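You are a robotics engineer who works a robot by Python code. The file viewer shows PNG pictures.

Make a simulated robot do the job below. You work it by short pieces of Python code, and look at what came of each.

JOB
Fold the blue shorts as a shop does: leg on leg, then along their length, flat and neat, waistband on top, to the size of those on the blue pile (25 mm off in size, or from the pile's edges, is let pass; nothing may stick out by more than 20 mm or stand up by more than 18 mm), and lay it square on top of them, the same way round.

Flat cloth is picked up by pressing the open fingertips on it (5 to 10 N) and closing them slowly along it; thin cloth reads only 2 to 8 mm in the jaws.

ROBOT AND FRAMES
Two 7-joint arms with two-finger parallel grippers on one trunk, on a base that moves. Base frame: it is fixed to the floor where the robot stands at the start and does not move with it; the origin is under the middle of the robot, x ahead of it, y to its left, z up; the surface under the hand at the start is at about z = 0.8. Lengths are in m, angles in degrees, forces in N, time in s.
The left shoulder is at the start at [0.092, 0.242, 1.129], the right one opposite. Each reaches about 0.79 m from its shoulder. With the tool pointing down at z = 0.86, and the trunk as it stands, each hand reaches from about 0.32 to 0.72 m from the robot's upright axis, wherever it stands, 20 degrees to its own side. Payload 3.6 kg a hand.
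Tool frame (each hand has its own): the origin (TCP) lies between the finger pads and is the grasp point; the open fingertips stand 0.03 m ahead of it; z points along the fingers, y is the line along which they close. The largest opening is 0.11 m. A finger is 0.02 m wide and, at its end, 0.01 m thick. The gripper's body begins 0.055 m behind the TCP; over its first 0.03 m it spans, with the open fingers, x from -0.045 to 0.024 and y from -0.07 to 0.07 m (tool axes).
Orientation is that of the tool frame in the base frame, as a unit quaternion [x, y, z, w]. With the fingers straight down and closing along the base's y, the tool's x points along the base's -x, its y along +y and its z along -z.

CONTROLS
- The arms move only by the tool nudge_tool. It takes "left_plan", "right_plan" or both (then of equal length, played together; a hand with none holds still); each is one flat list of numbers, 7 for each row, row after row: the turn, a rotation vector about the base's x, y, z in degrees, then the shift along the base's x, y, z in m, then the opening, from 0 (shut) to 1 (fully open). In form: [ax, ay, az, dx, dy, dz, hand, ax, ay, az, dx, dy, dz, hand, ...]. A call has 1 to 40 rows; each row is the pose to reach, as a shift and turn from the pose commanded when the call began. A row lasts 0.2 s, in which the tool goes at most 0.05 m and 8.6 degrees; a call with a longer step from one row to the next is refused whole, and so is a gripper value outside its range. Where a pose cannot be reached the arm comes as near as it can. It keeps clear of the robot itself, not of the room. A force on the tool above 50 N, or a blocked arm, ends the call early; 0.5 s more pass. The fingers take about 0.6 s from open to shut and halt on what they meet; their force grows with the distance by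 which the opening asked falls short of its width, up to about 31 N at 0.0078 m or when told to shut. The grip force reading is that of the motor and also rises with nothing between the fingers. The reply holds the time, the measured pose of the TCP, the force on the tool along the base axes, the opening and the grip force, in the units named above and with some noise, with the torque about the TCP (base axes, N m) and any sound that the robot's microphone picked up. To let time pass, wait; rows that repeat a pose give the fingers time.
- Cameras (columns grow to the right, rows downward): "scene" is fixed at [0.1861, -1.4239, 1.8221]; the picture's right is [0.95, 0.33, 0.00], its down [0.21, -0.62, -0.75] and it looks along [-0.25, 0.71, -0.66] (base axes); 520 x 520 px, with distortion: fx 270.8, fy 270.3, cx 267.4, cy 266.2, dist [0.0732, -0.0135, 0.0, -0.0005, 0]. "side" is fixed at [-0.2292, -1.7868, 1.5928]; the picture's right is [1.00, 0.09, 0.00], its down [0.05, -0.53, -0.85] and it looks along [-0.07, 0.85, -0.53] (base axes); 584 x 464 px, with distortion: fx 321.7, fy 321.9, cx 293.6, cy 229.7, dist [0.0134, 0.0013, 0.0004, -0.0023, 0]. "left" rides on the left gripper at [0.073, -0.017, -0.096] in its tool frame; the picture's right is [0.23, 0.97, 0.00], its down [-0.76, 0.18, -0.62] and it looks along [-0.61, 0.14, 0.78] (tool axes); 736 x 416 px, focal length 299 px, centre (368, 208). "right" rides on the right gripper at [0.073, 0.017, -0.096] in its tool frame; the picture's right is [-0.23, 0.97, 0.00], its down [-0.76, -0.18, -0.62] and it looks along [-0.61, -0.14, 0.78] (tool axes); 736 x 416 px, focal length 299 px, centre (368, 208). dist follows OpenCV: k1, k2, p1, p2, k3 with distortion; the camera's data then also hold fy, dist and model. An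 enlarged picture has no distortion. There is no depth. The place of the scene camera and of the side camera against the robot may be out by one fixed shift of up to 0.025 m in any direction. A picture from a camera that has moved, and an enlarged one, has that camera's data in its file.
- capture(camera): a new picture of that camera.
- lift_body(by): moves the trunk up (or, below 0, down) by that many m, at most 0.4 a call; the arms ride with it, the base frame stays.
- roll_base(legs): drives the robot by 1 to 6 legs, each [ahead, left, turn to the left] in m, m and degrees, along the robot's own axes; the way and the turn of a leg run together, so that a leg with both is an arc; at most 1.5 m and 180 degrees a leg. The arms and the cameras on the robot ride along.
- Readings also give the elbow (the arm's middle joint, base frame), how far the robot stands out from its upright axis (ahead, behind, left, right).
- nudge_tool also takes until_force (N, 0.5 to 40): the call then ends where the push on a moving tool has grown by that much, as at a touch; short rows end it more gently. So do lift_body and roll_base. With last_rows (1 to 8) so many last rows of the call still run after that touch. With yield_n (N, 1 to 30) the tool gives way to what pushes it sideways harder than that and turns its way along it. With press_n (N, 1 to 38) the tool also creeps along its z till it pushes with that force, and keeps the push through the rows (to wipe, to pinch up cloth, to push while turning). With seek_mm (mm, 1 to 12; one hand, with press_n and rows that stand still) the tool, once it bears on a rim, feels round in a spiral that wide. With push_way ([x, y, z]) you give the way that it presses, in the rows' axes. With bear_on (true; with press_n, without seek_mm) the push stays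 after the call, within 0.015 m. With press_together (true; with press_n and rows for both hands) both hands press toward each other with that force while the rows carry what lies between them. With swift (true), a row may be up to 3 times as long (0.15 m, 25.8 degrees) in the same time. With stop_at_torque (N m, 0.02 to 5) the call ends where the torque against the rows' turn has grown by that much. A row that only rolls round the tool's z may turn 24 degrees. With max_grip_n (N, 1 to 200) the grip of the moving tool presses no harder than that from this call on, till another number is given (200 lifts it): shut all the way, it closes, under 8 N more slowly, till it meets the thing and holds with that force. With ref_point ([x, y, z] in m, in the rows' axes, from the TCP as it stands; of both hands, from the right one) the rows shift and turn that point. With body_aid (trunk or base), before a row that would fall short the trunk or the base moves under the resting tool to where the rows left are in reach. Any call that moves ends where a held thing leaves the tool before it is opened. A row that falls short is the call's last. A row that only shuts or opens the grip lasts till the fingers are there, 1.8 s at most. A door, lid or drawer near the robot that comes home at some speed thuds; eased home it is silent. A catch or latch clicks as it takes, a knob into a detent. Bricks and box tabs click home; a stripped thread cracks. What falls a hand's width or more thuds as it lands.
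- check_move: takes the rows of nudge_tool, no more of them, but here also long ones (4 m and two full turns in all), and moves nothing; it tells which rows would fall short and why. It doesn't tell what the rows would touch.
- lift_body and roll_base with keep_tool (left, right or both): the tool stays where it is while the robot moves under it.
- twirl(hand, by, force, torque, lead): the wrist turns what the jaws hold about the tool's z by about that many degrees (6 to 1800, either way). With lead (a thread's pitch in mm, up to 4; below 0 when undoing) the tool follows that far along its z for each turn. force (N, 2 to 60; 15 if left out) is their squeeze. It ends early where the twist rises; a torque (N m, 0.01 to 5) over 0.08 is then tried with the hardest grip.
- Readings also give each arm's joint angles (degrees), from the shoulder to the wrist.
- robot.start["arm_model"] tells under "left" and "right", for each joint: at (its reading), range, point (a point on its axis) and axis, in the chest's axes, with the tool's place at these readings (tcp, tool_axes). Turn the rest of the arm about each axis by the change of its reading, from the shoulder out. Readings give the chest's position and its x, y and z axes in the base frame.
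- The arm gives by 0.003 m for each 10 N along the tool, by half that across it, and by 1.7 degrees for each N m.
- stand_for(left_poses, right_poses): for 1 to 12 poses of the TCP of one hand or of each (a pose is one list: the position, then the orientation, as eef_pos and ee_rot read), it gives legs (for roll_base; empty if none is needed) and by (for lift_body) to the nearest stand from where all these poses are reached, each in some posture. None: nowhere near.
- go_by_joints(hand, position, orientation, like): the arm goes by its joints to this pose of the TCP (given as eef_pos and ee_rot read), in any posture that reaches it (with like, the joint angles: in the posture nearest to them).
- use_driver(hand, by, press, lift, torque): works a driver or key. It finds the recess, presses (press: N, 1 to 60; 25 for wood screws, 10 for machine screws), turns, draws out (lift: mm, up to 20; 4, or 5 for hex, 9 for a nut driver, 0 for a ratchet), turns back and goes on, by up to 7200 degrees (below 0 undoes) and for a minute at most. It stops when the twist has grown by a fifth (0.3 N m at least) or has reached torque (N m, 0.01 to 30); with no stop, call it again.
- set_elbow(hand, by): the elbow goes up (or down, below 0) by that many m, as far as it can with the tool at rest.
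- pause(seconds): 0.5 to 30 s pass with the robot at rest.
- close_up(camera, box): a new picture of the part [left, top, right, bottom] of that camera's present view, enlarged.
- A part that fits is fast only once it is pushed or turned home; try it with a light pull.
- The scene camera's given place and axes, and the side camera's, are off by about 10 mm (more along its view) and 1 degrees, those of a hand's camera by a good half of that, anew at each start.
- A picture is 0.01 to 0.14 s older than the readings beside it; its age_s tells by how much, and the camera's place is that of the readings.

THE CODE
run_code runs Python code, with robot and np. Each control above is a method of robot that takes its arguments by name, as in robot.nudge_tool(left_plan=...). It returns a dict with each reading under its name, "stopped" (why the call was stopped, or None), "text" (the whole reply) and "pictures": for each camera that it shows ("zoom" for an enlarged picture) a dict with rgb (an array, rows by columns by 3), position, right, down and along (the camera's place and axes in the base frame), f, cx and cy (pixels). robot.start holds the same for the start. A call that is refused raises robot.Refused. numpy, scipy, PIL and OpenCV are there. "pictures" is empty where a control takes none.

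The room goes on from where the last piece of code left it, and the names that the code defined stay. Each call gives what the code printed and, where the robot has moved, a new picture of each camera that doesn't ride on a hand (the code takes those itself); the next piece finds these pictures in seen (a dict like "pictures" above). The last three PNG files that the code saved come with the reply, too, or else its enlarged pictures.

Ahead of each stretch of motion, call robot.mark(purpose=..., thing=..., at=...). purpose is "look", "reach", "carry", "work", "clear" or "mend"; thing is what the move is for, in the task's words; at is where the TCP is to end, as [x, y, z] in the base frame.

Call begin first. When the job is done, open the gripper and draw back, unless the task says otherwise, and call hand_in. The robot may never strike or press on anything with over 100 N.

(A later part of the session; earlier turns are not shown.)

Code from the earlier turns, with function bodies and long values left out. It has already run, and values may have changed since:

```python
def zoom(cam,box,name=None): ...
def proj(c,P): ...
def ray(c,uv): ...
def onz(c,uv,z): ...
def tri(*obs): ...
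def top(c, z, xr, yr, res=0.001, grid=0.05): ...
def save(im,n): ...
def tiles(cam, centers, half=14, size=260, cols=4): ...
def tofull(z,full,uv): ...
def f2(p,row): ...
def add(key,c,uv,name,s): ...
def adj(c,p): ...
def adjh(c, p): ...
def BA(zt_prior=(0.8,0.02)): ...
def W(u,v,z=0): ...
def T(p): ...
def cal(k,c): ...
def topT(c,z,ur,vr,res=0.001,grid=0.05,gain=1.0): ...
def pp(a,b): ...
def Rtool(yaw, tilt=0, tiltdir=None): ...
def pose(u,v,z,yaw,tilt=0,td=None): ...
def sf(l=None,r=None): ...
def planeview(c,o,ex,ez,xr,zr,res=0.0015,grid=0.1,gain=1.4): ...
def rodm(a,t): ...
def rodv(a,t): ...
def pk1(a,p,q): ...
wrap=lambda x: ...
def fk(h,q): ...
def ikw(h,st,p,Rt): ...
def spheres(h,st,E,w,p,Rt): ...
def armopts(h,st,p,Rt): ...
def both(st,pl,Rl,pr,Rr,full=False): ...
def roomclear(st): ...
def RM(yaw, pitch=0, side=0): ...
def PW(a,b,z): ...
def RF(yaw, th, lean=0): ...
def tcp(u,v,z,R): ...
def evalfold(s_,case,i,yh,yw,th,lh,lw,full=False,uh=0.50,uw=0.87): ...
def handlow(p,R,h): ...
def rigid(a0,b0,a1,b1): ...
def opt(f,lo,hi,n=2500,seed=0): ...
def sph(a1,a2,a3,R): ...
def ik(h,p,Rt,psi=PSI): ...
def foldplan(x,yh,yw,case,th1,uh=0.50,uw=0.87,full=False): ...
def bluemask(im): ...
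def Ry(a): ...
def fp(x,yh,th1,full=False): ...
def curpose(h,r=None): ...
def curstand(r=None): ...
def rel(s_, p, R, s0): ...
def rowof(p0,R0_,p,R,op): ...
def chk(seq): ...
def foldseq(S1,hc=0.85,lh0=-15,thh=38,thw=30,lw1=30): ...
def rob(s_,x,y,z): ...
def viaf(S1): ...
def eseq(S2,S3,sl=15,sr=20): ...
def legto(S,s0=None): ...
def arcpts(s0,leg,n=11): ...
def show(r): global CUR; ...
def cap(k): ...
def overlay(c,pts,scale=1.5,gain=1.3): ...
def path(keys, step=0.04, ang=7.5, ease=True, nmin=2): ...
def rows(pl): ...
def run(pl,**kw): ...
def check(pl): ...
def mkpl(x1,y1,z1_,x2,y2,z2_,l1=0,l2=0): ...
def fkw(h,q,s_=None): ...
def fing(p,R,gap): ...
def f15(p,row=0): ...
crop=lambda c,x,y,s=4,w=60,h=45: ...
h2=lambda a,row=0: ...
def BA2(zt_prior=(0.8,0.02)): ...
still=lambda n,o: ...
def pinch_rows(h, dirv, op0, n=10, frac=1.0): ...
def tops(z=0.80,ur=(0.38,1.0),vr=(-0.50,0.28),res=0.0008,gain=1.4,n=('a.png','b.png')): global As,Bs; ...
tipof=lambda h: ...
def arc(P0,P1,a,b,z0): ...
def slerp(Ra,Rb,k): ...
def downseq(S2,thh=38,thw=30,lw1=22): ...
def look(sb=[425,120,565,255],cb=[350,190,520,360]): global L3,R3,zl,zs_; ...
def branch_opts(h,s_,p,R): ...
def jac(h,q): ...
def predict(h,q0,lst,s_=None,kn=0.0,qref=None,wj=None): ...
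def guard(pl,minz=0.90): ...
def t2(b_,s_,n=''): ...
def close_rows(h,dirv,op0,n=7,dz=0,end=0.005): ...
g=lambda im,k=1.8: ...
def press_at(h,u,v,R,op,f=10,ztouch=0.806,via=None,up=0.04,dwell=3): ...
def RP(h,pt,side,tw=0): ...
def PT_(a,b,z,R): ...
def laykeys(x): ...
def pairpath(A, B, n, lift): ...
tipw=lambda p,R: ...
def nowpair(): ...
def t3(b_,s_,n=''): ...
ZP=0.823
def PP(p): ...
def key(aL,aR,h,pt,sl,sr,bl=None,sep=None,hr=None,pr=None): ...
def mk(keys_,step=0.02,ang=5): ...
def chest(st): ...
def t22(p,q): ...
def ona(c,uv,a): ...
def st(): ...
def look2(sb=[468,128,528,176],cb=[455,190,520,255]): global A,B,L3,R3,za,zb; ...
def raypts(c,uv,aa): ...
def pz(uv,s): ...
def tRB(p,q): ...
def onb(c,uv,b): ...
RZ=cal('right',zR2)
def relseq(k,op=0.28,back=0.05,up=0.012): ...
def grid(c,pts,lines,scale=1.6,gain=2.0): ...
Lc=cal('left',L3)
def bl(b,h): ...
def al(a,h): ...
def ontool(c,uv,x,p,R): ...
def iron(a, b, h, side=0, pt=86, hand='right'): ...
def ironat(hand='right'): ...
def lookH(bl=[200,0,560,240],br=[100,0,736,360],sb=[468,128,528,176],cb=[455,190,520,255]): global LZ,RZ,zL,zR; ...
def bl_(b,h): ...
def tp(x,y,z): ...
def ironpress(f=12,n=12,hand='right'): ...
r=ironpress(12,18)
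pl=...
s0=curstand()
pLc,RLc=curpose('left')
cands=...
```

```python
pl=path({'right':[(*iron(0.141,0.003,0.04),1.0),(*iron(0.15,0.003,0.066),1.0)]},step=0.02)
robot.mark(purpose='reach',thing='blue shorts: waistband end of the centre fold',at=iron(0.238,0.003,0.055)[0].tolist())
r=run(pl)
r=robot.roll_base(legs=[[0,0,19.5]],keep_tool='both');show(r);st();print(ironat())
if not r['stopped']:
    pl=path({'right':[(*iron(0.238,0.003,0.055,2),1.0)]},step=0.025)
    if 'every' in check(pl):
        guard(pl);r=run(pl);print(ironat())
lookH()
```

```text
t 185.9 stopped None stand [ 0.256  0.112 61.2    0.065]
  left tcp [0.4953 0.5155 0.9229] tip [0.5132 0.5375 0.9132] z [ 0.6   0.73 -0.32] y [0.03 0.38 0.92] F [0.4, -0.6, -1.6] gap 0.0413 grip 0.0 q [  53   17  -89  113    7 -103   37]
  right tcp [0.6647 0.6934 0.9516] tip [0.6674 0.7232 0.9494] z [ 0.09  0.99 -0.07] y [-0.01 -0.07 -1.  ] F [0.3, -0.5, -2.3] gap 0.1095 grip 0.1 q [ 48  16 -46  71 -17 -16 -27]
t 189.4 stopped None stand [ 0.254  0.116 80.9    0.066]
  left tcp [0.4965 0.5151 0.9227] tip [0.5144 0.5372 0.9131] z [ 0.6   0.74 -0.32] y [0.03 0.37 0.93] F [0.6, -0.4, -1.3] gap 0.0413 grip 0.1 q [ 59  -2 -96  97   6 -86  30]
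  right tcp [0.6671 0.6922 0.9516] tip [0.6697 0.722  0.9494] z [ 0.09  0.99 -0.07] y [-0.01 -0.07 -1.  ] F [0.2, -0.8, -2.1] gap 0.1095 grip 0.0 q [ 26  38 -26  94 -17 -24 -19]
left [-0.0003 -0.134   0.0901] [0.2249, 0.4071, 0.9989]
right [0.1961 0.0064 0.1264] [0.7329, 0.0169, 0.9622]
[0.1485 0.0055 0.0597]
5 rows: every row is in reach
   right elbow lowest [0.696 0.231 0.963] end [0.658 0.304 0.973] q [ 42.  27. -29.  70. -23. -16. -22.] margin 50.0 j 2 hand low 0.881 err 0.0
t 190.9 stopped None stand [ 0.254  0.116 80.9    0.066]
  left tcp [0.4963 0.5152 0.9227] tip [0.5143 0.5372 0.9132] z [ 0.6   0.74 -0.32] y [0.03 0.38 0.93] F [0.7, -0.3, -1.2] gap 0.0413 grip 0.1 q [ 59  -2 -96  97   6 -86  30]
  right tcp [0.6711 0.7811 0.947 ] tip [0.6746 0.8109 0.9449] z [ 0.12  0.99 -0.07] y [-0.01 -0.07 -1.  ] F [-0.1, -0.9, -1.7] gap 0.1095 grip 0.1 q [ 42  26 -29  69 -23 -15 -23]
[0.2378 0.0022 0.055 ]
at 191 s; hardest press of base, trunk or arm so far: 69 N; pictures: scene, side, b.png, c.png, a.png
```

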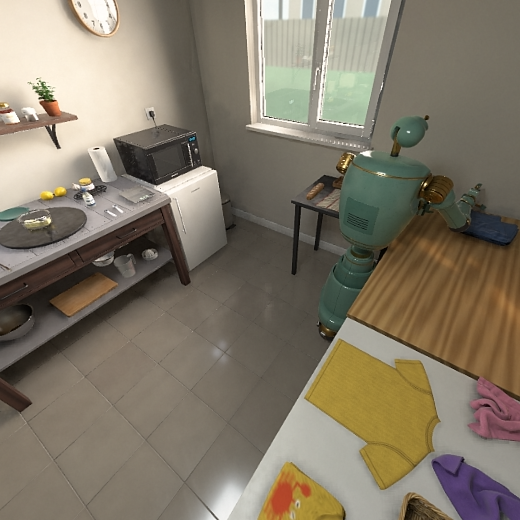

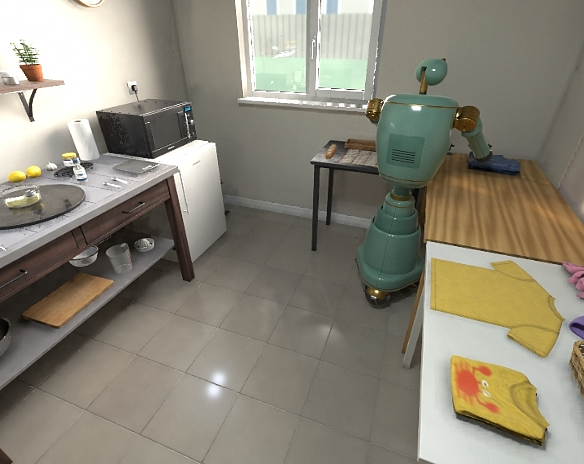

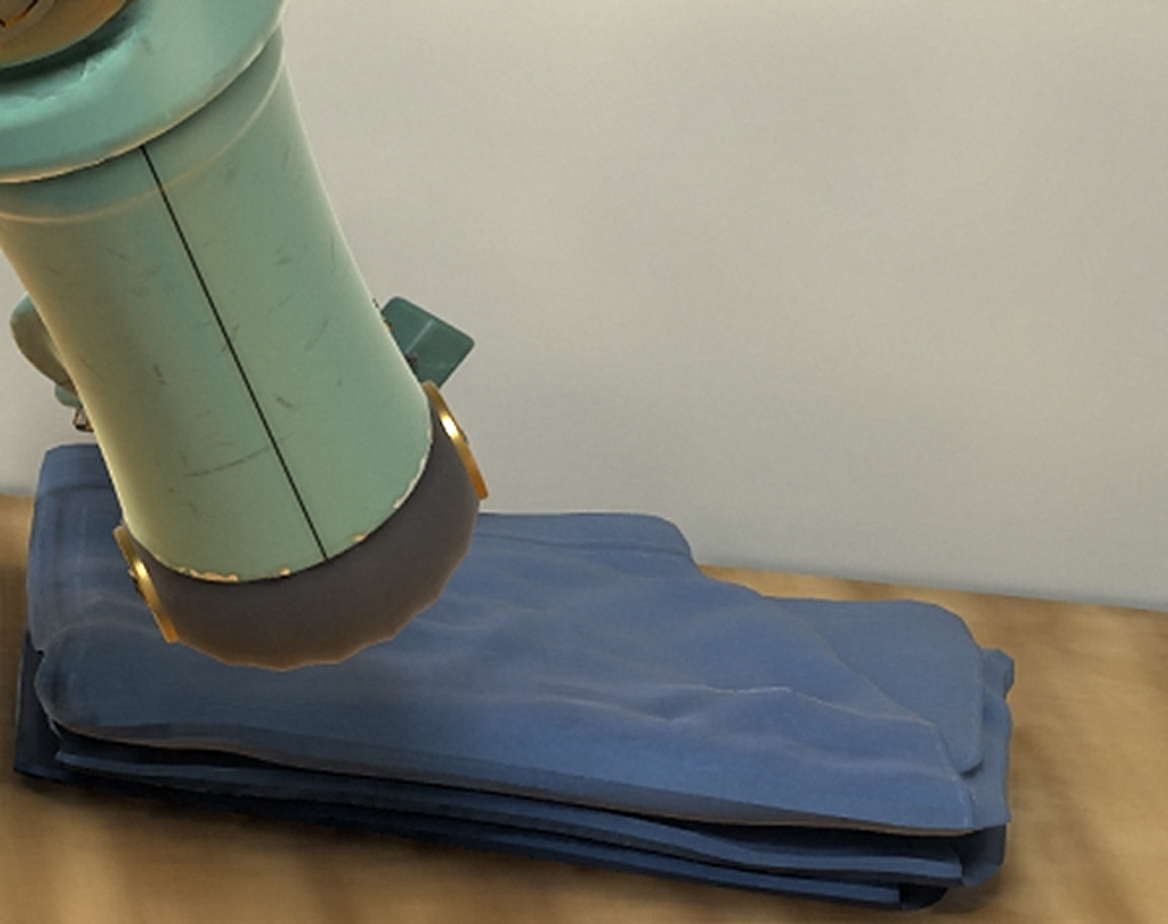

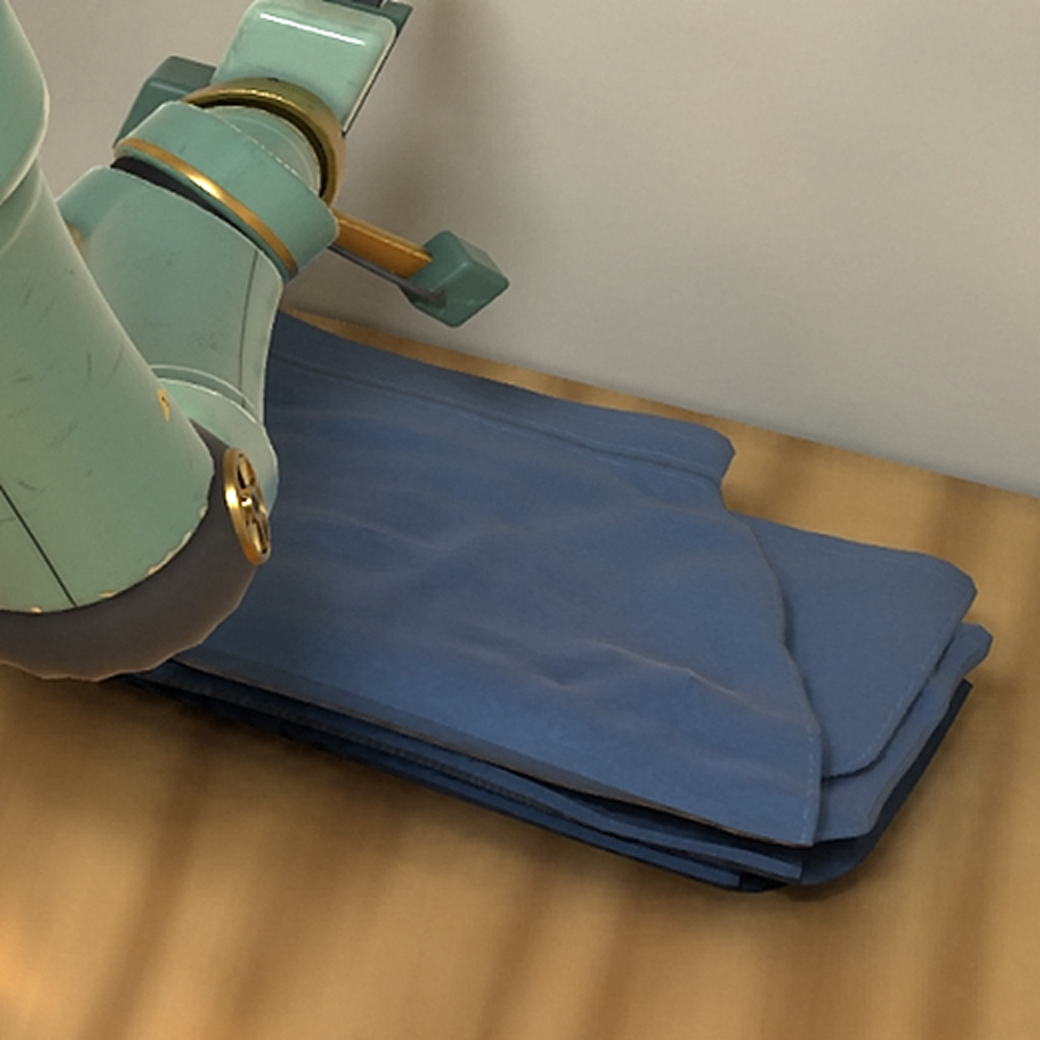

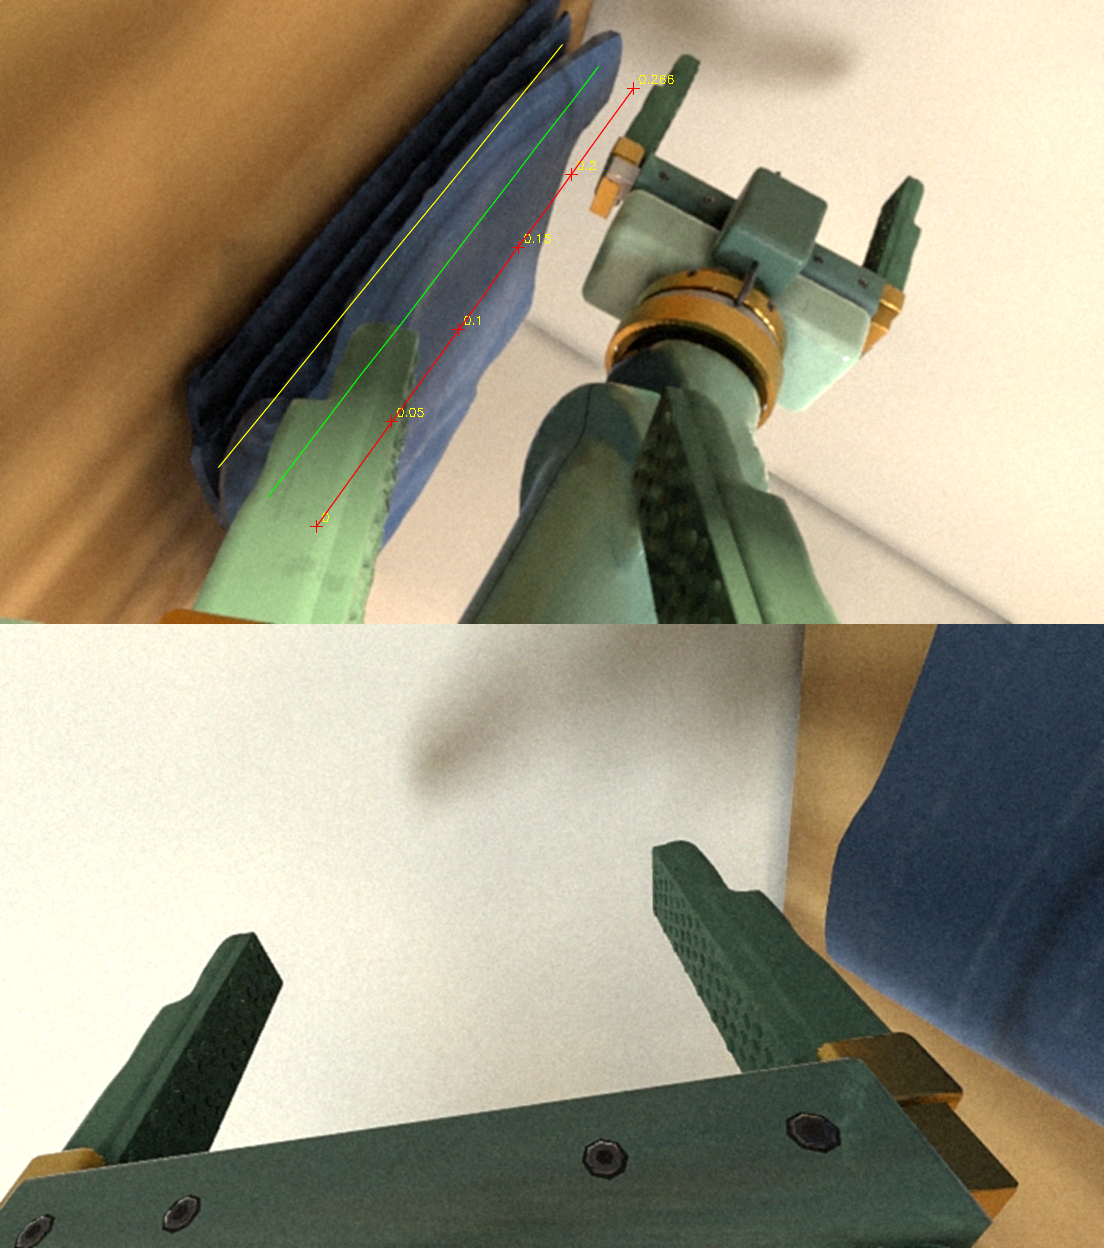

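```python
pl=path({'right':[(*iron(0.24,0.002,0.03,2,84.5),1.0)]},step=0.012)
robot.mark(purpose='work',thing='blue shorts: press the centre fold flat',at=iron(0.24,0.002,0.005,2,84.5)[0].tolist())
r=run(pl);r=ironpress(12,18);lookH()
```

```text
t 192.0 stopped None stand [ 0.254  0.116 80.9    0.066]
  left tcp [0.4962 0.5153 0.9227] tip [0.5141 0.5374 0.9131] z [ 0.6   0.74 -0.32] y [0.03 0.37 0.93] F [0.5, -0.4, -1.2] gap 0.0413 grip 0.1 q [ 59  -2 -96  97   6 -86  30]
  right tcp [0.6716 0.7855 0.9213] tip [0.6754 0.8151 0.9185] z [ 0.13  0.99 -0.09] y [-0.01 -0.09 -1.  ] F [0.0, -1.0, -1.7] gap 0.1095 grip 0.1 q [ 42  22 -26  64 -28 -12 -24]
t 195.8 stopped None stand [ 0.254  0.116 80.9    0.066]
  left tcp [0.4955 0.5146 0.9233] tip [0.5134 0.5367 0.9138] z [ 0.6   0.74 -0.32] y [0.03 0.37 0.93] F [0.6, -0.2, -1.1] gap 0.0413 grip 0.1 q [ 59  -2 -96  97   6 -86  30]
  right tcp [0.6706 0.7863 0.8937] tip [0.6744 0.8159 0.8908] z [ 0.13  0.99 -0.1 ] y [ 0.  -0.1 -1. ] F [0.7, -0.8, 11.4] gap 0.1074 grip 0.1 q [ 41  17 -18  57 -38  -4 -26]
iron [0.241  0.0023 0.0023]
at 196 s; hardest press of base, trunk or arm so far: 69 N; pictures: scene, side, b.png, c.png, a.png
```

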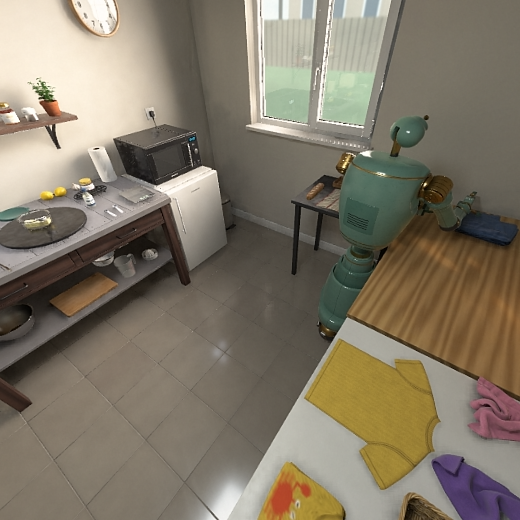

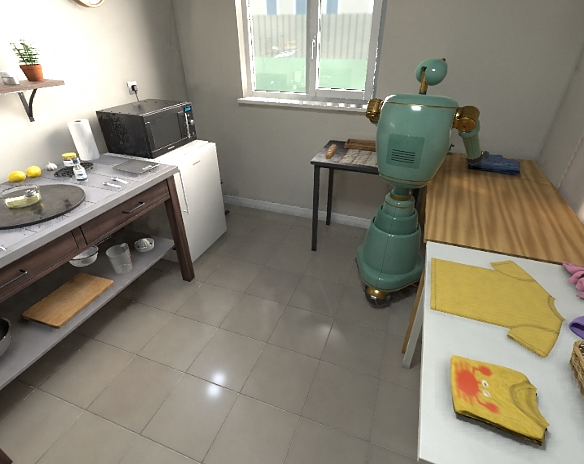

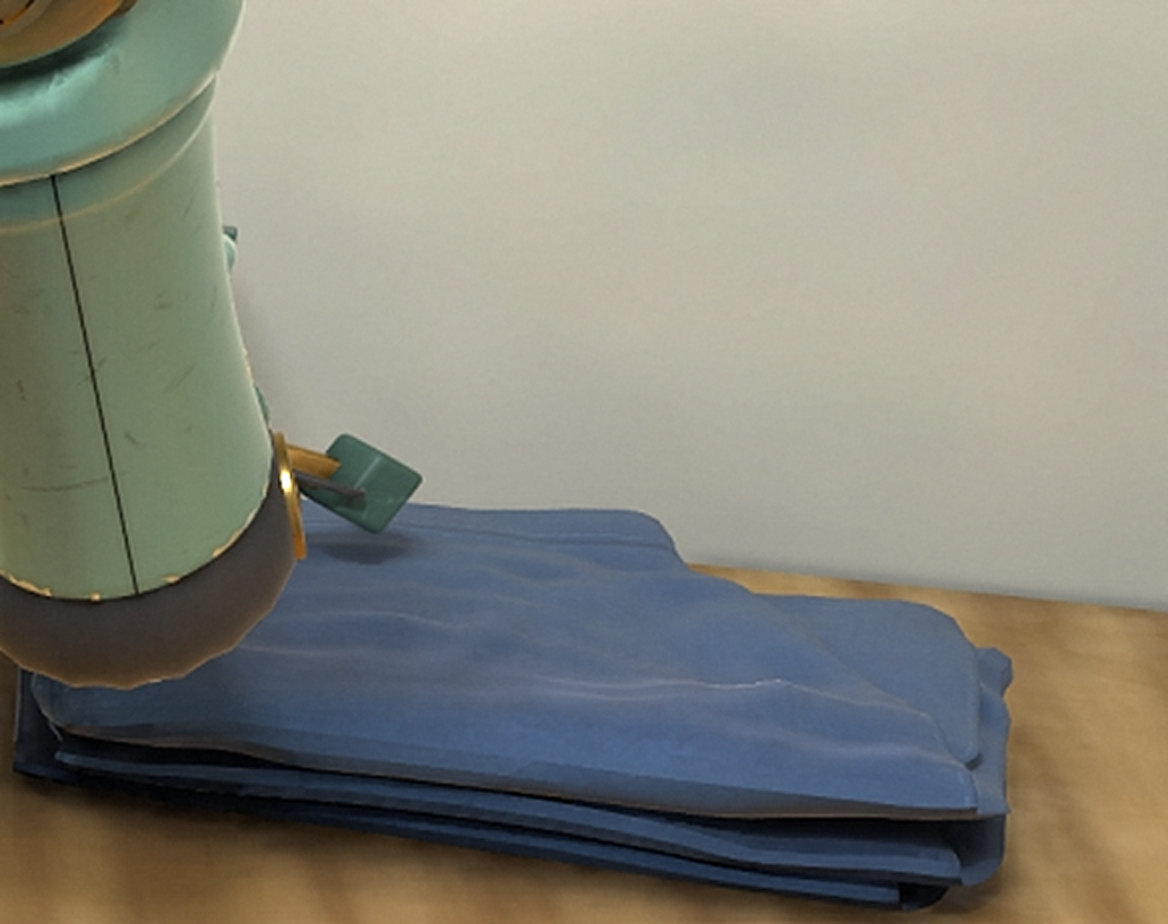

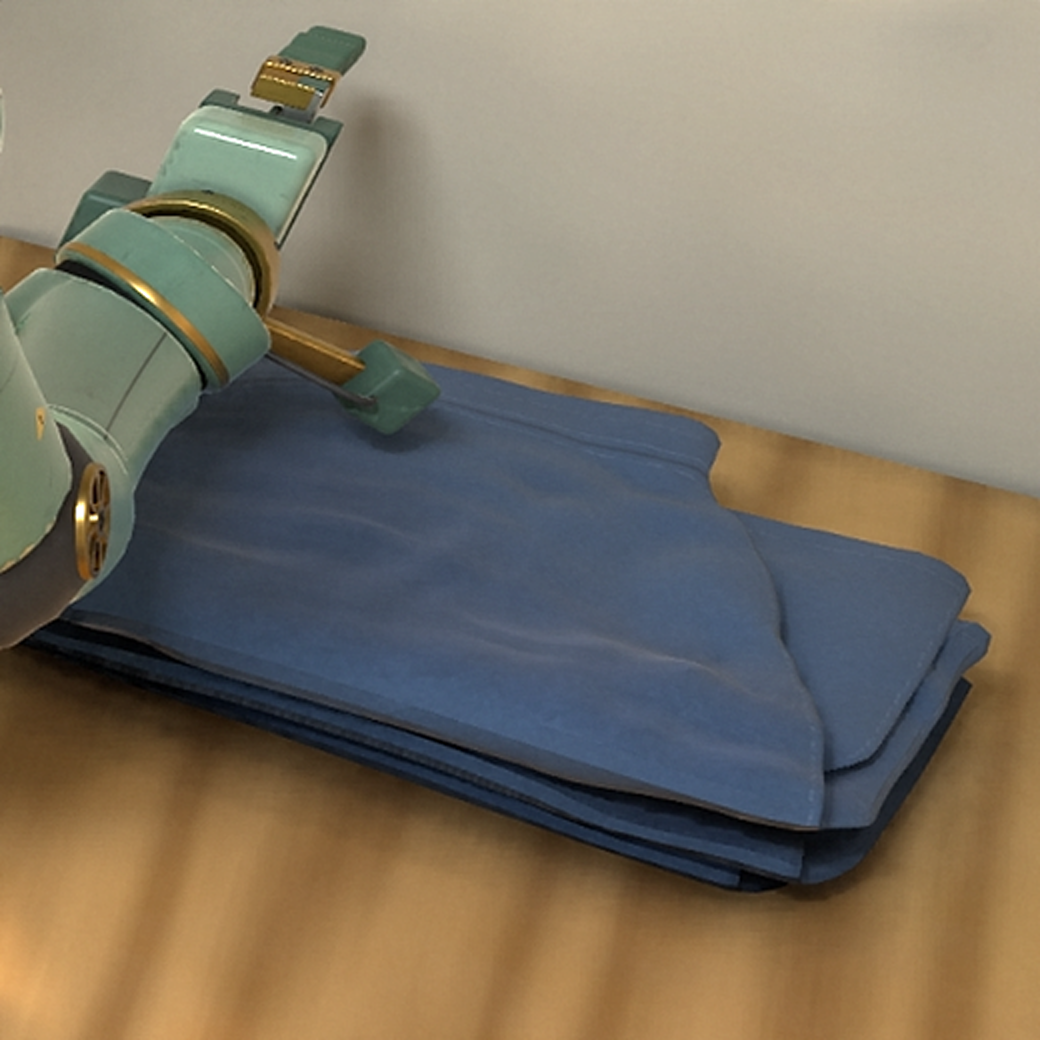

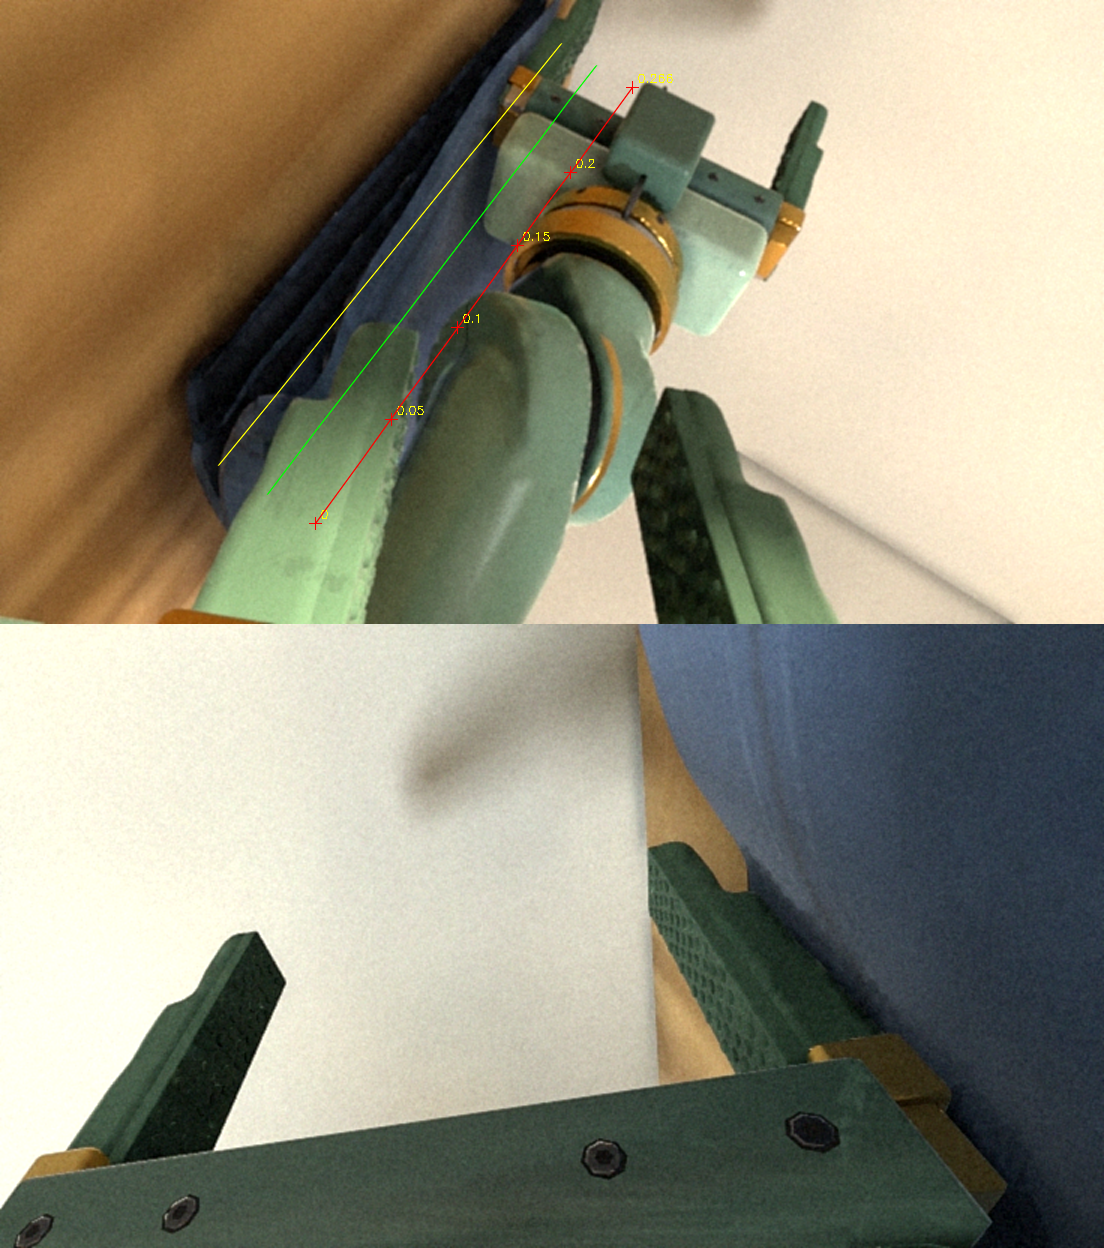

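```python
for n,(p_,q_) in dict(wrinkle=((778,681),(697,664)),wb_out=((661,522),(720,441)),hem_up=((975,646),(970,591)),hem_lo=((1011,666),(991,640)),foldc=((978,812),(820,827)),hip=((752,591),(742,514)),leg_kink=((968,767),(826,770)),edge=((930,714),(820,722)),lo_kink=((1006,812),(868,826)),pile_c=((961,880),(802,880))).items():
    print(n,t22(p_,q_))
```

```text
wrinkle (array([0.055, 0.212, 0.035]), array([0.0011, 0.0011]))
wb_out (array([0.25 , 0.193, 0.028]), array([0.0011, 0.0011]))
hem_up (array([0.227, 0.292, 0.007]), array([0.0035, 0.0035]))
hem_lo (array([0.185, 0.299, 0.012]), array([0.0005, 0.0005]))
foldc (array([-0.006,  0.268,  0.02 ]), array([0.0007, 0.0007]))
hip (array([0.189, 0.213, 0.028]), array([0.0044, 0.0044]))
leg_kink (array([0.02 , 0.264, 0.027]), array([0.0024, 0.0024]))
edge (array([0.036, 0.253, 0.037]), array([0., 0.]))
lo_kink (array([0.021, 0.281, 0.012]), array([0.0003, 0.0003]))
pile_c (array([ 0.005,  0.273, -0.007]), array([0., 0.]))
at 196 s; hardest press of base, trunk or arm so far: 69 N; pictures: none, as the robot has not moved
```

```python
s0=curstand()
for a,b in((0.225,0.18),(0.235,0.18)):
    print(a,b,[(sd,round(ikw('right',s0,*iron(a,b,0.003,sd,84.5))[4],3)) for sd in(-10,0,10,20,30)])
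for (a,b,h,pt,sd) in((0.06,-0.34,0.16,78,48),(0.08,-0.36,0.2,76,50),(0.1,-0.33,0.2,76,55)):
    Rl=RP('left',pt,sd);pL=PT_(a,b,ZP+h,Rl)
    print(a,b,h,both(s0,pL,Rl,*iron(0.013,0.08,0.005,88),True))
    c=dict(Lc);p0,R0=curpose('left');L3=cap('left');Lc=cal('left',L3);d=Rl@R0.T;c=dict(Lc)
    c['position']=pL+d@(np.array(Lc['position'])-p0)
    for kk in('right','down','along'): c[kk]=d@np.array(Lc[kk])
    print('  cam',PP(c['position']).round(3),[proj(c,PW(a_,b_,ZP+0.02))[0].round().tolist() for a_,b_ in((0,0),(0.27,0),(0,0.28),(0.27,0.2))])
    pl=path({'left':[(pL,Rl,0.8)]},step=0.035);check(pl);guard(pl)
```

```text
0.225 0.18 [(-10, np.float64(-0.018)), (0, np.float64(-0.001)), (10, np.float64(0.011)), (20, np.float64(0.017)), (30, np.float64(0.016))]
0.235 0.18 [(-10, np.float64(-0.025)), (0, np.float64(-0.008)), (10, np.float64(0.004)), (20, np.float64(0.009)), (30, np.float64(0.008))]
0.06 -0.34 0.16 (np.float64(0.028261601202198117), np.float64(0.05207930457103819), np.float64(0.028261601202198117), np.float64(0.19581809441499404), array([ 21.,  28., -38., 123.,  31., -36., -61.]), array([  27.,   14.,  -22.,   78.,  -26., -127.,   39.]))
  cam [ 0.024 -0.479  0.152] [[232.0, 203.0], [302.0, 47.0], [265.0, 209.0], [307.0, 98.0]]
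8 rows: every row is in reach
   left elbow lowest [0.083 0.464 1.003] end [-0.137  0.473  1.101] q [  77.   45. -104.  123.  -23.  -46.   35.] margin 21.0 j 4 hand low 0.875 err 0.0
0.08 -0.36 0.2 (np.float64(0.028261601202198117), np.float64(0.04969079645170593), np.float64(0.028261601202198117), np.float64(0.23261133613023155), array([ 25.,  28., -30., 124.,  50., -45., -68.]), array([  27.,   14.,  -22.,   78.,  -26., -127.,   39.]))
  cam [ 0.048 -0.5    0.192] [[207.0, 193.0], [281.0, 42.0], [250.0, 199.0], [293.0, 91.0]]
9 rows: every row is in reach
   left elbow lowest [0.084 0.464 1.004] end [-0.161  0.465  1.128] q [ 81.  51. -99. 124. -16. -34.  28.] margin 20.0 j 4 hand low 0.878 err 0.0
0.1 -0.33 0.2 (np.float64(0.028261601202198117), np.float64(0.07111103031910035), np.float64(0.028261601202198117), np.float64(0.2117991570173176), array([ 39.,  33., -44., 116.,  51., -33., -65.]), array([  27.,   14.,  -22.,   78.,  -26., -127.,   39.]))
  cam [ 0.08  -0.472  0.189] [[198.0, 185.0], [275.0, 17.0], [248.0, 185.0], [291.0, 69.0]]
9 rows: every row is in reach
   left elbow lowest [0.085 0.465 1.006] end [-0.137  0.48   1.121] q [ 81.  45. -97. 116. -21. -25.  29.] margin 25.0 j 2 hand low 0.878 err 0.0
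at 196 s; hardest press of base, trunk or arm so far: 69 N; pictures: scene, side
```

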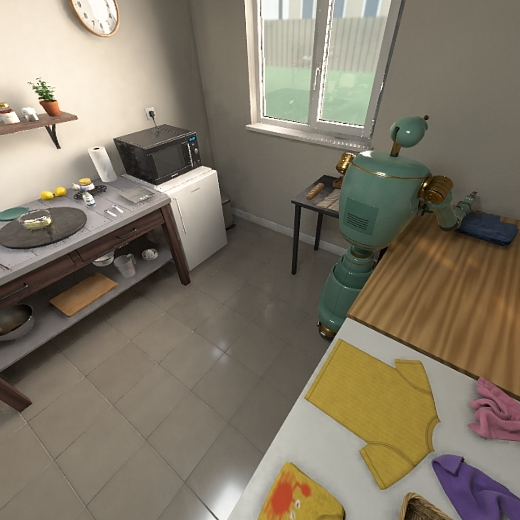

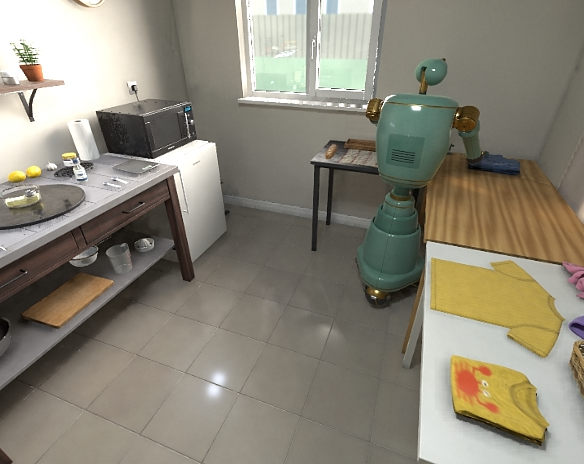

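```python
z5=zoom('side',[300,115,400,185]);z6=zoom('scene',[280,155,360,235])
pts={f'{u},{v},{z}':W(u,v,z) for u,v in((0.3,0.6),(0.0,0.5)) for z in(0.8,0.9,1.0)}
save(overlay(cal('side',z5),pts,scale=1.7,gain=1.3),'a.png');save(overlay(cal('scene',z6),pts,scale=1.6,gain=1.3),'b.png')
```

```text
at 196 s; hardest press of base, trunk or arm so far: 69 N; pictures: a.png, b.png
```

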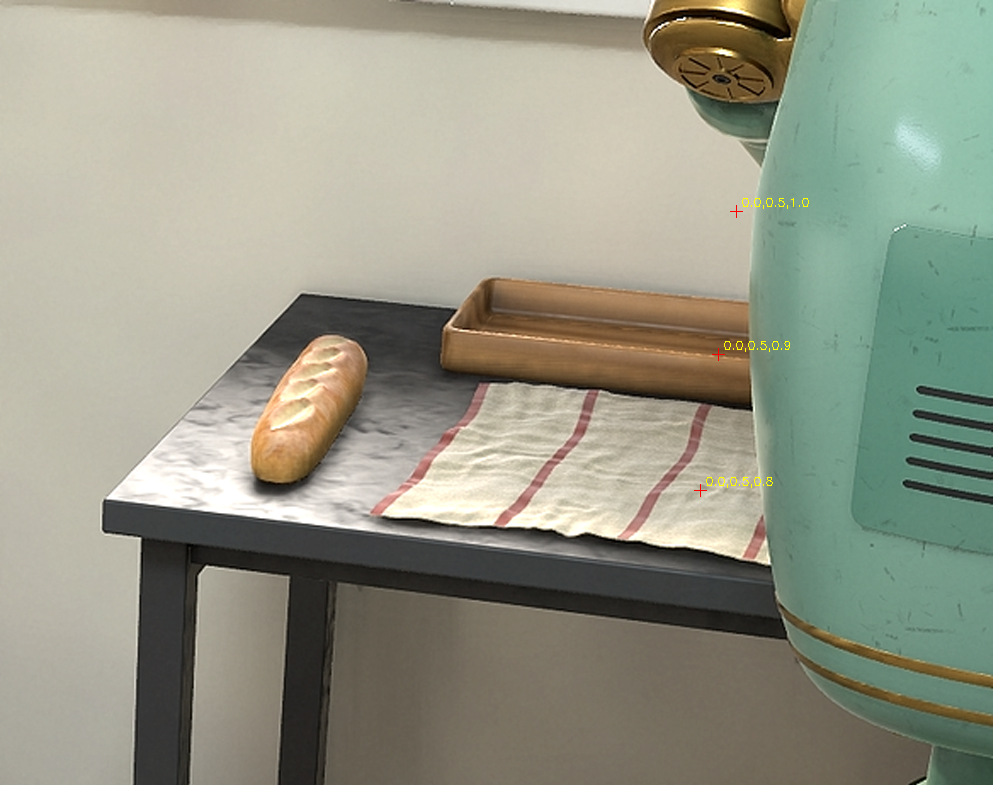

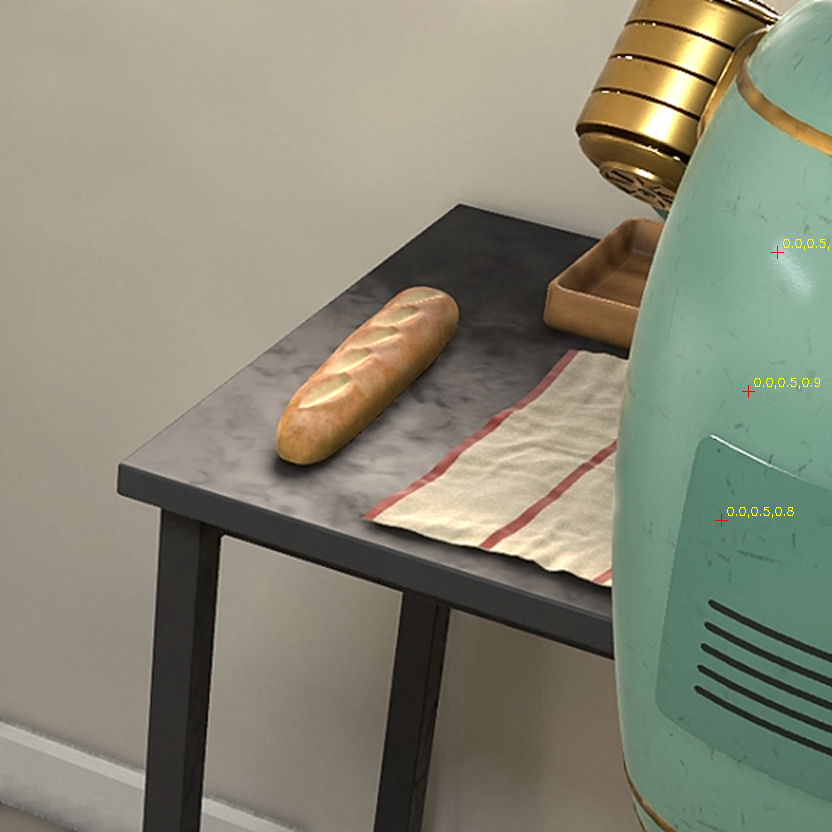

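```python
Rl=RP('left',76,53);pL=PT_(0.09,-0.33,ZP+0.19,Rl);p0,R0=curpose('left')
pl=path({'left':[(p0+(pL-p0)*0.15+np.array([0,0,0.02]),slerp(R0,Rl,0.2),0.38),(p0+(pL-p0)*0.5+np.array([0,0,0.025]),slerp(R0,Rl,0.55),0.38),(pL,Rl,0.38)],
         'right':[(*iron(0.24,0.003,0.045,2,84.5),1.0),(*iron(0.234,0.08,0.068,6,84.5),1.0),(*iron(0.228,0.176,0.055,8,84.5),1.0)]},step=0.03)
t=check(pl);guard(pl)
if 'every' in t:
    robot.mark(purpose='reach',thing='blue shorts: outer corner of the waistband, to press it flat',at=pl['right'][-1][0].tolist())
    r=run(pl);print(ironat());lookH(bl=[130,0,400,230],br=[250,0,736,275])
```

```text
10 rows: every row is in reach
   left elbow lowest [0.091 0.463 1.006] end [-0.137  0.477  1.111] q [ 78.  45. -96. 118. -18. -30.  27.] margin 24.0 j 2 hand low 0.883 err 0.0
   right elbow lowest [0.636 0.311 0.965] end [0.705 0.308 1.018] q [ 49.  36. -27.  49. -23.   3. -25.] margin 45.0 j 2 hand low 0.847 err 0.0
t 198.3 stopped None stand [ 0.254  0.116 80.9    0.066]
  left tcp [0.3011 0.628  1.0169] tip [0.3264 0.6434 1.0125] z [ 0.85  0.51 -0.15] y [0.02 0.24 0.97] F [1.0, -0.8, -1.2] gap 0.0413 grip 0.2 q [ 77  46 -95 118 -18 -29  26]
  right tcp [0.8448 0.7587 0.9414] tip [0.8516 0.7877 0.9387] z [ 0.23  0.97 -0.09] y [-0.02 -0.09 -1.  ] F [-0.2, -1.2, -1.6] gap 0.1095 grip 0.2 q [ 49  35 -26  47 -25   4 -26]
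[0.2277 0.1755 0.0498]
at 198 s; hardest press of base, trunk or arm so far: 69 N; pictures: scene, side, b.png, c.png, a.png
```

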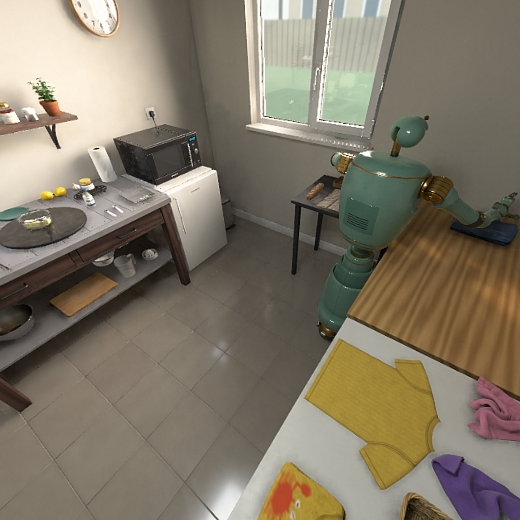

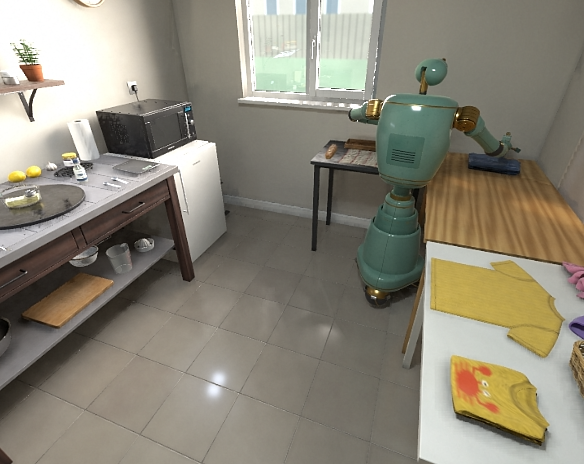

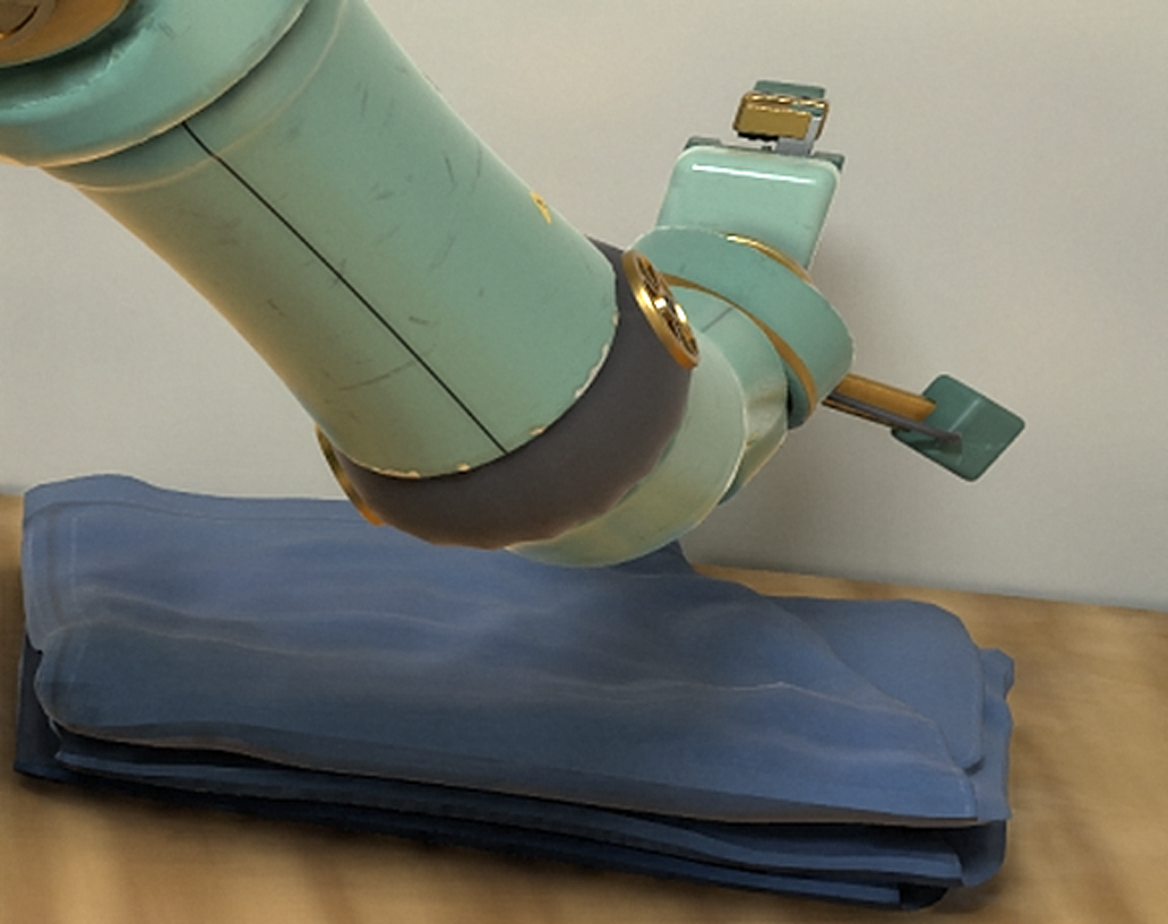

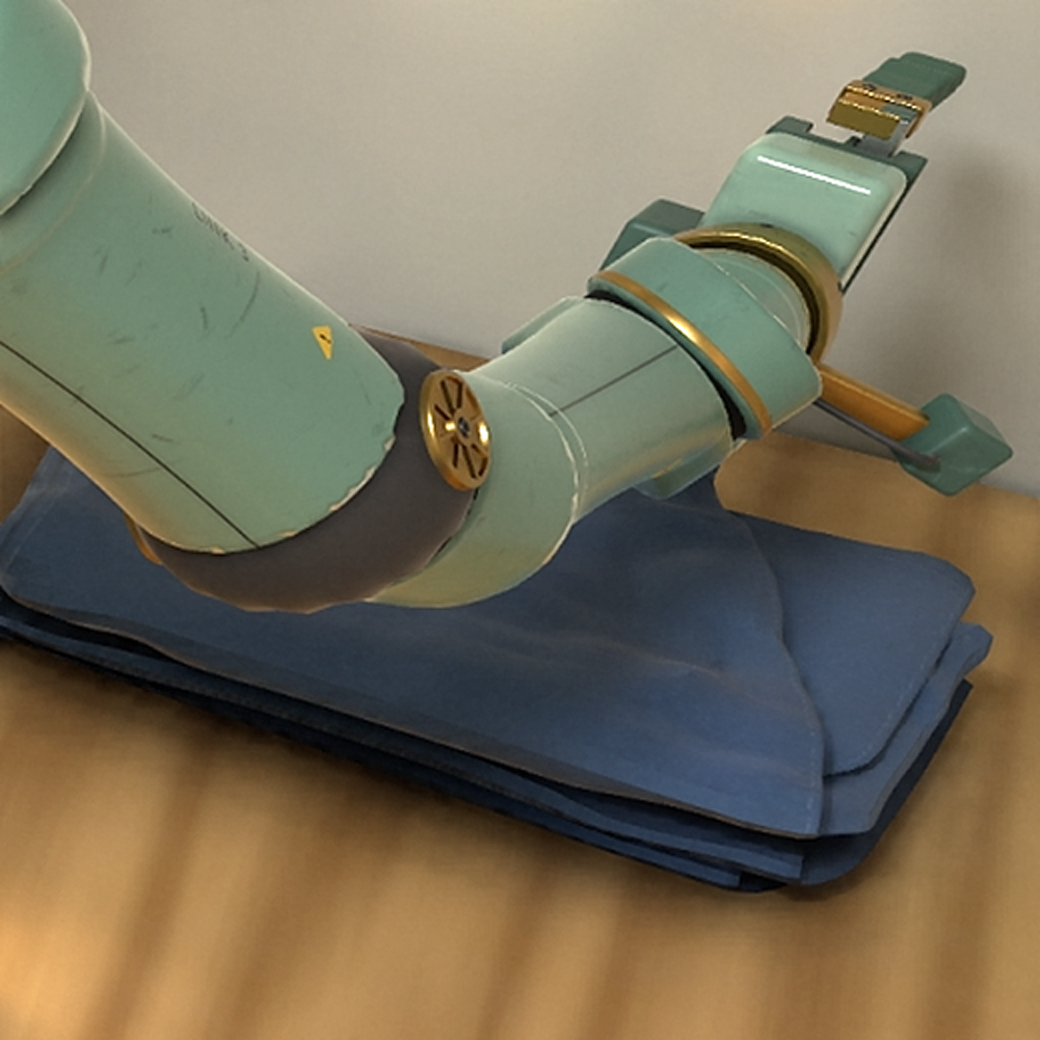

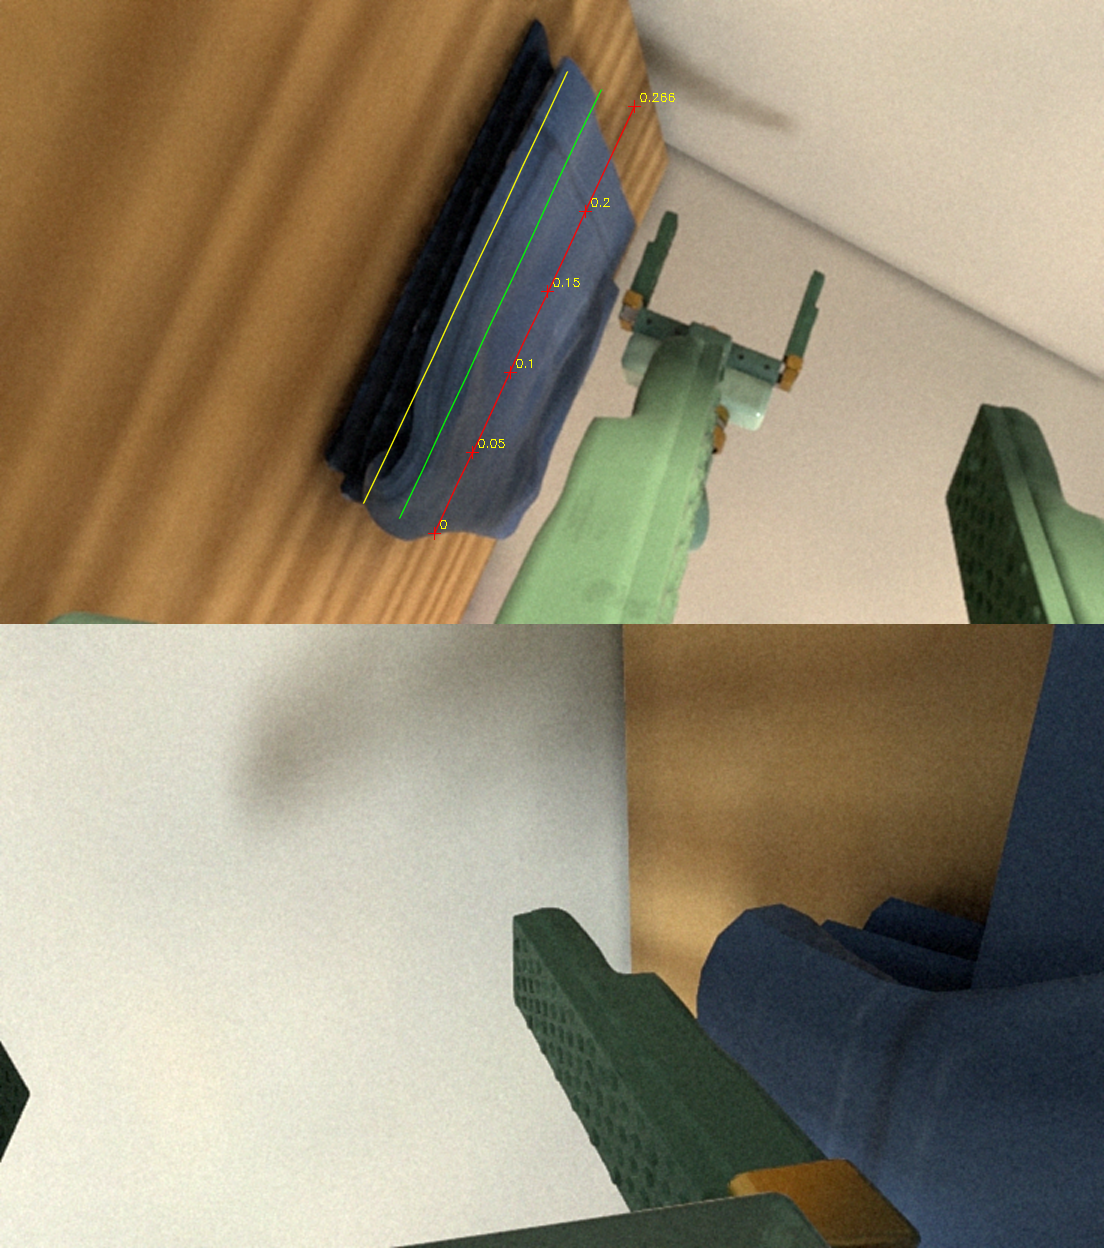

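```python
def onh(c,uv,h): return PP(onz(c,uv,ZP+h)).round(3)
for n,uv in dict(corner=(780,281),looptop=(700,370),edge=(900,362),pile1=(826,297),pile2=(890,274),hem=(975,362)).items():
    print(n,[onh(RZ,pz(uv,1.5),h).tolist() for h in(-0.015,-0.003,0.01,0.02,0.028)])
```

```text
corner [[0.306, 0.164, -0.015], [0.29, 0.171, -0.003], [0.273, 0.178, 0.01], [0.259, 0.184, 0.02], [0.249, 0.189, 0.028]]
looptop [[0.335, 0.128, -0.015], [0.316, 0.138, -0.003], [0.296, 0.15, 0.01], [0.28, 0.158, 0.02], [0.268, 0.165, 0.028]]
edge [[0.269, 0.155, -0.015], [0.256, 0.163, -0.003], [0.243, 0.172, 0.01], [0.233, 0.178, 0.02], [0.225, 0.183, 0.028]]
pile1 [[0.291, 0.163, -0.015], [0.276, 0.17, -0.003], [0.261, 0.178, 0.01], [0.248, 0.184, 0.02], [0.239, 0.189, 0.028]]
pile2 [[0.276, 0.172, -0.015], [0.263, 0.179, -0.003], [0.248, 0.185, 0.01], [0.238, 0.19, 0.02], [0.229, 0.194, 0.028]]
hem [[0.254, 0.161, -0.015], [0.243, 0.168, -0.003], [0.231, 0.176, 0.01], [0.222, 0.182, 0.02], [0.215, 0.187, 0.028]]
at 198 s; hardest press of base, trunk or arm so far: 69 N; pictures: none, as the robot has not moved
```

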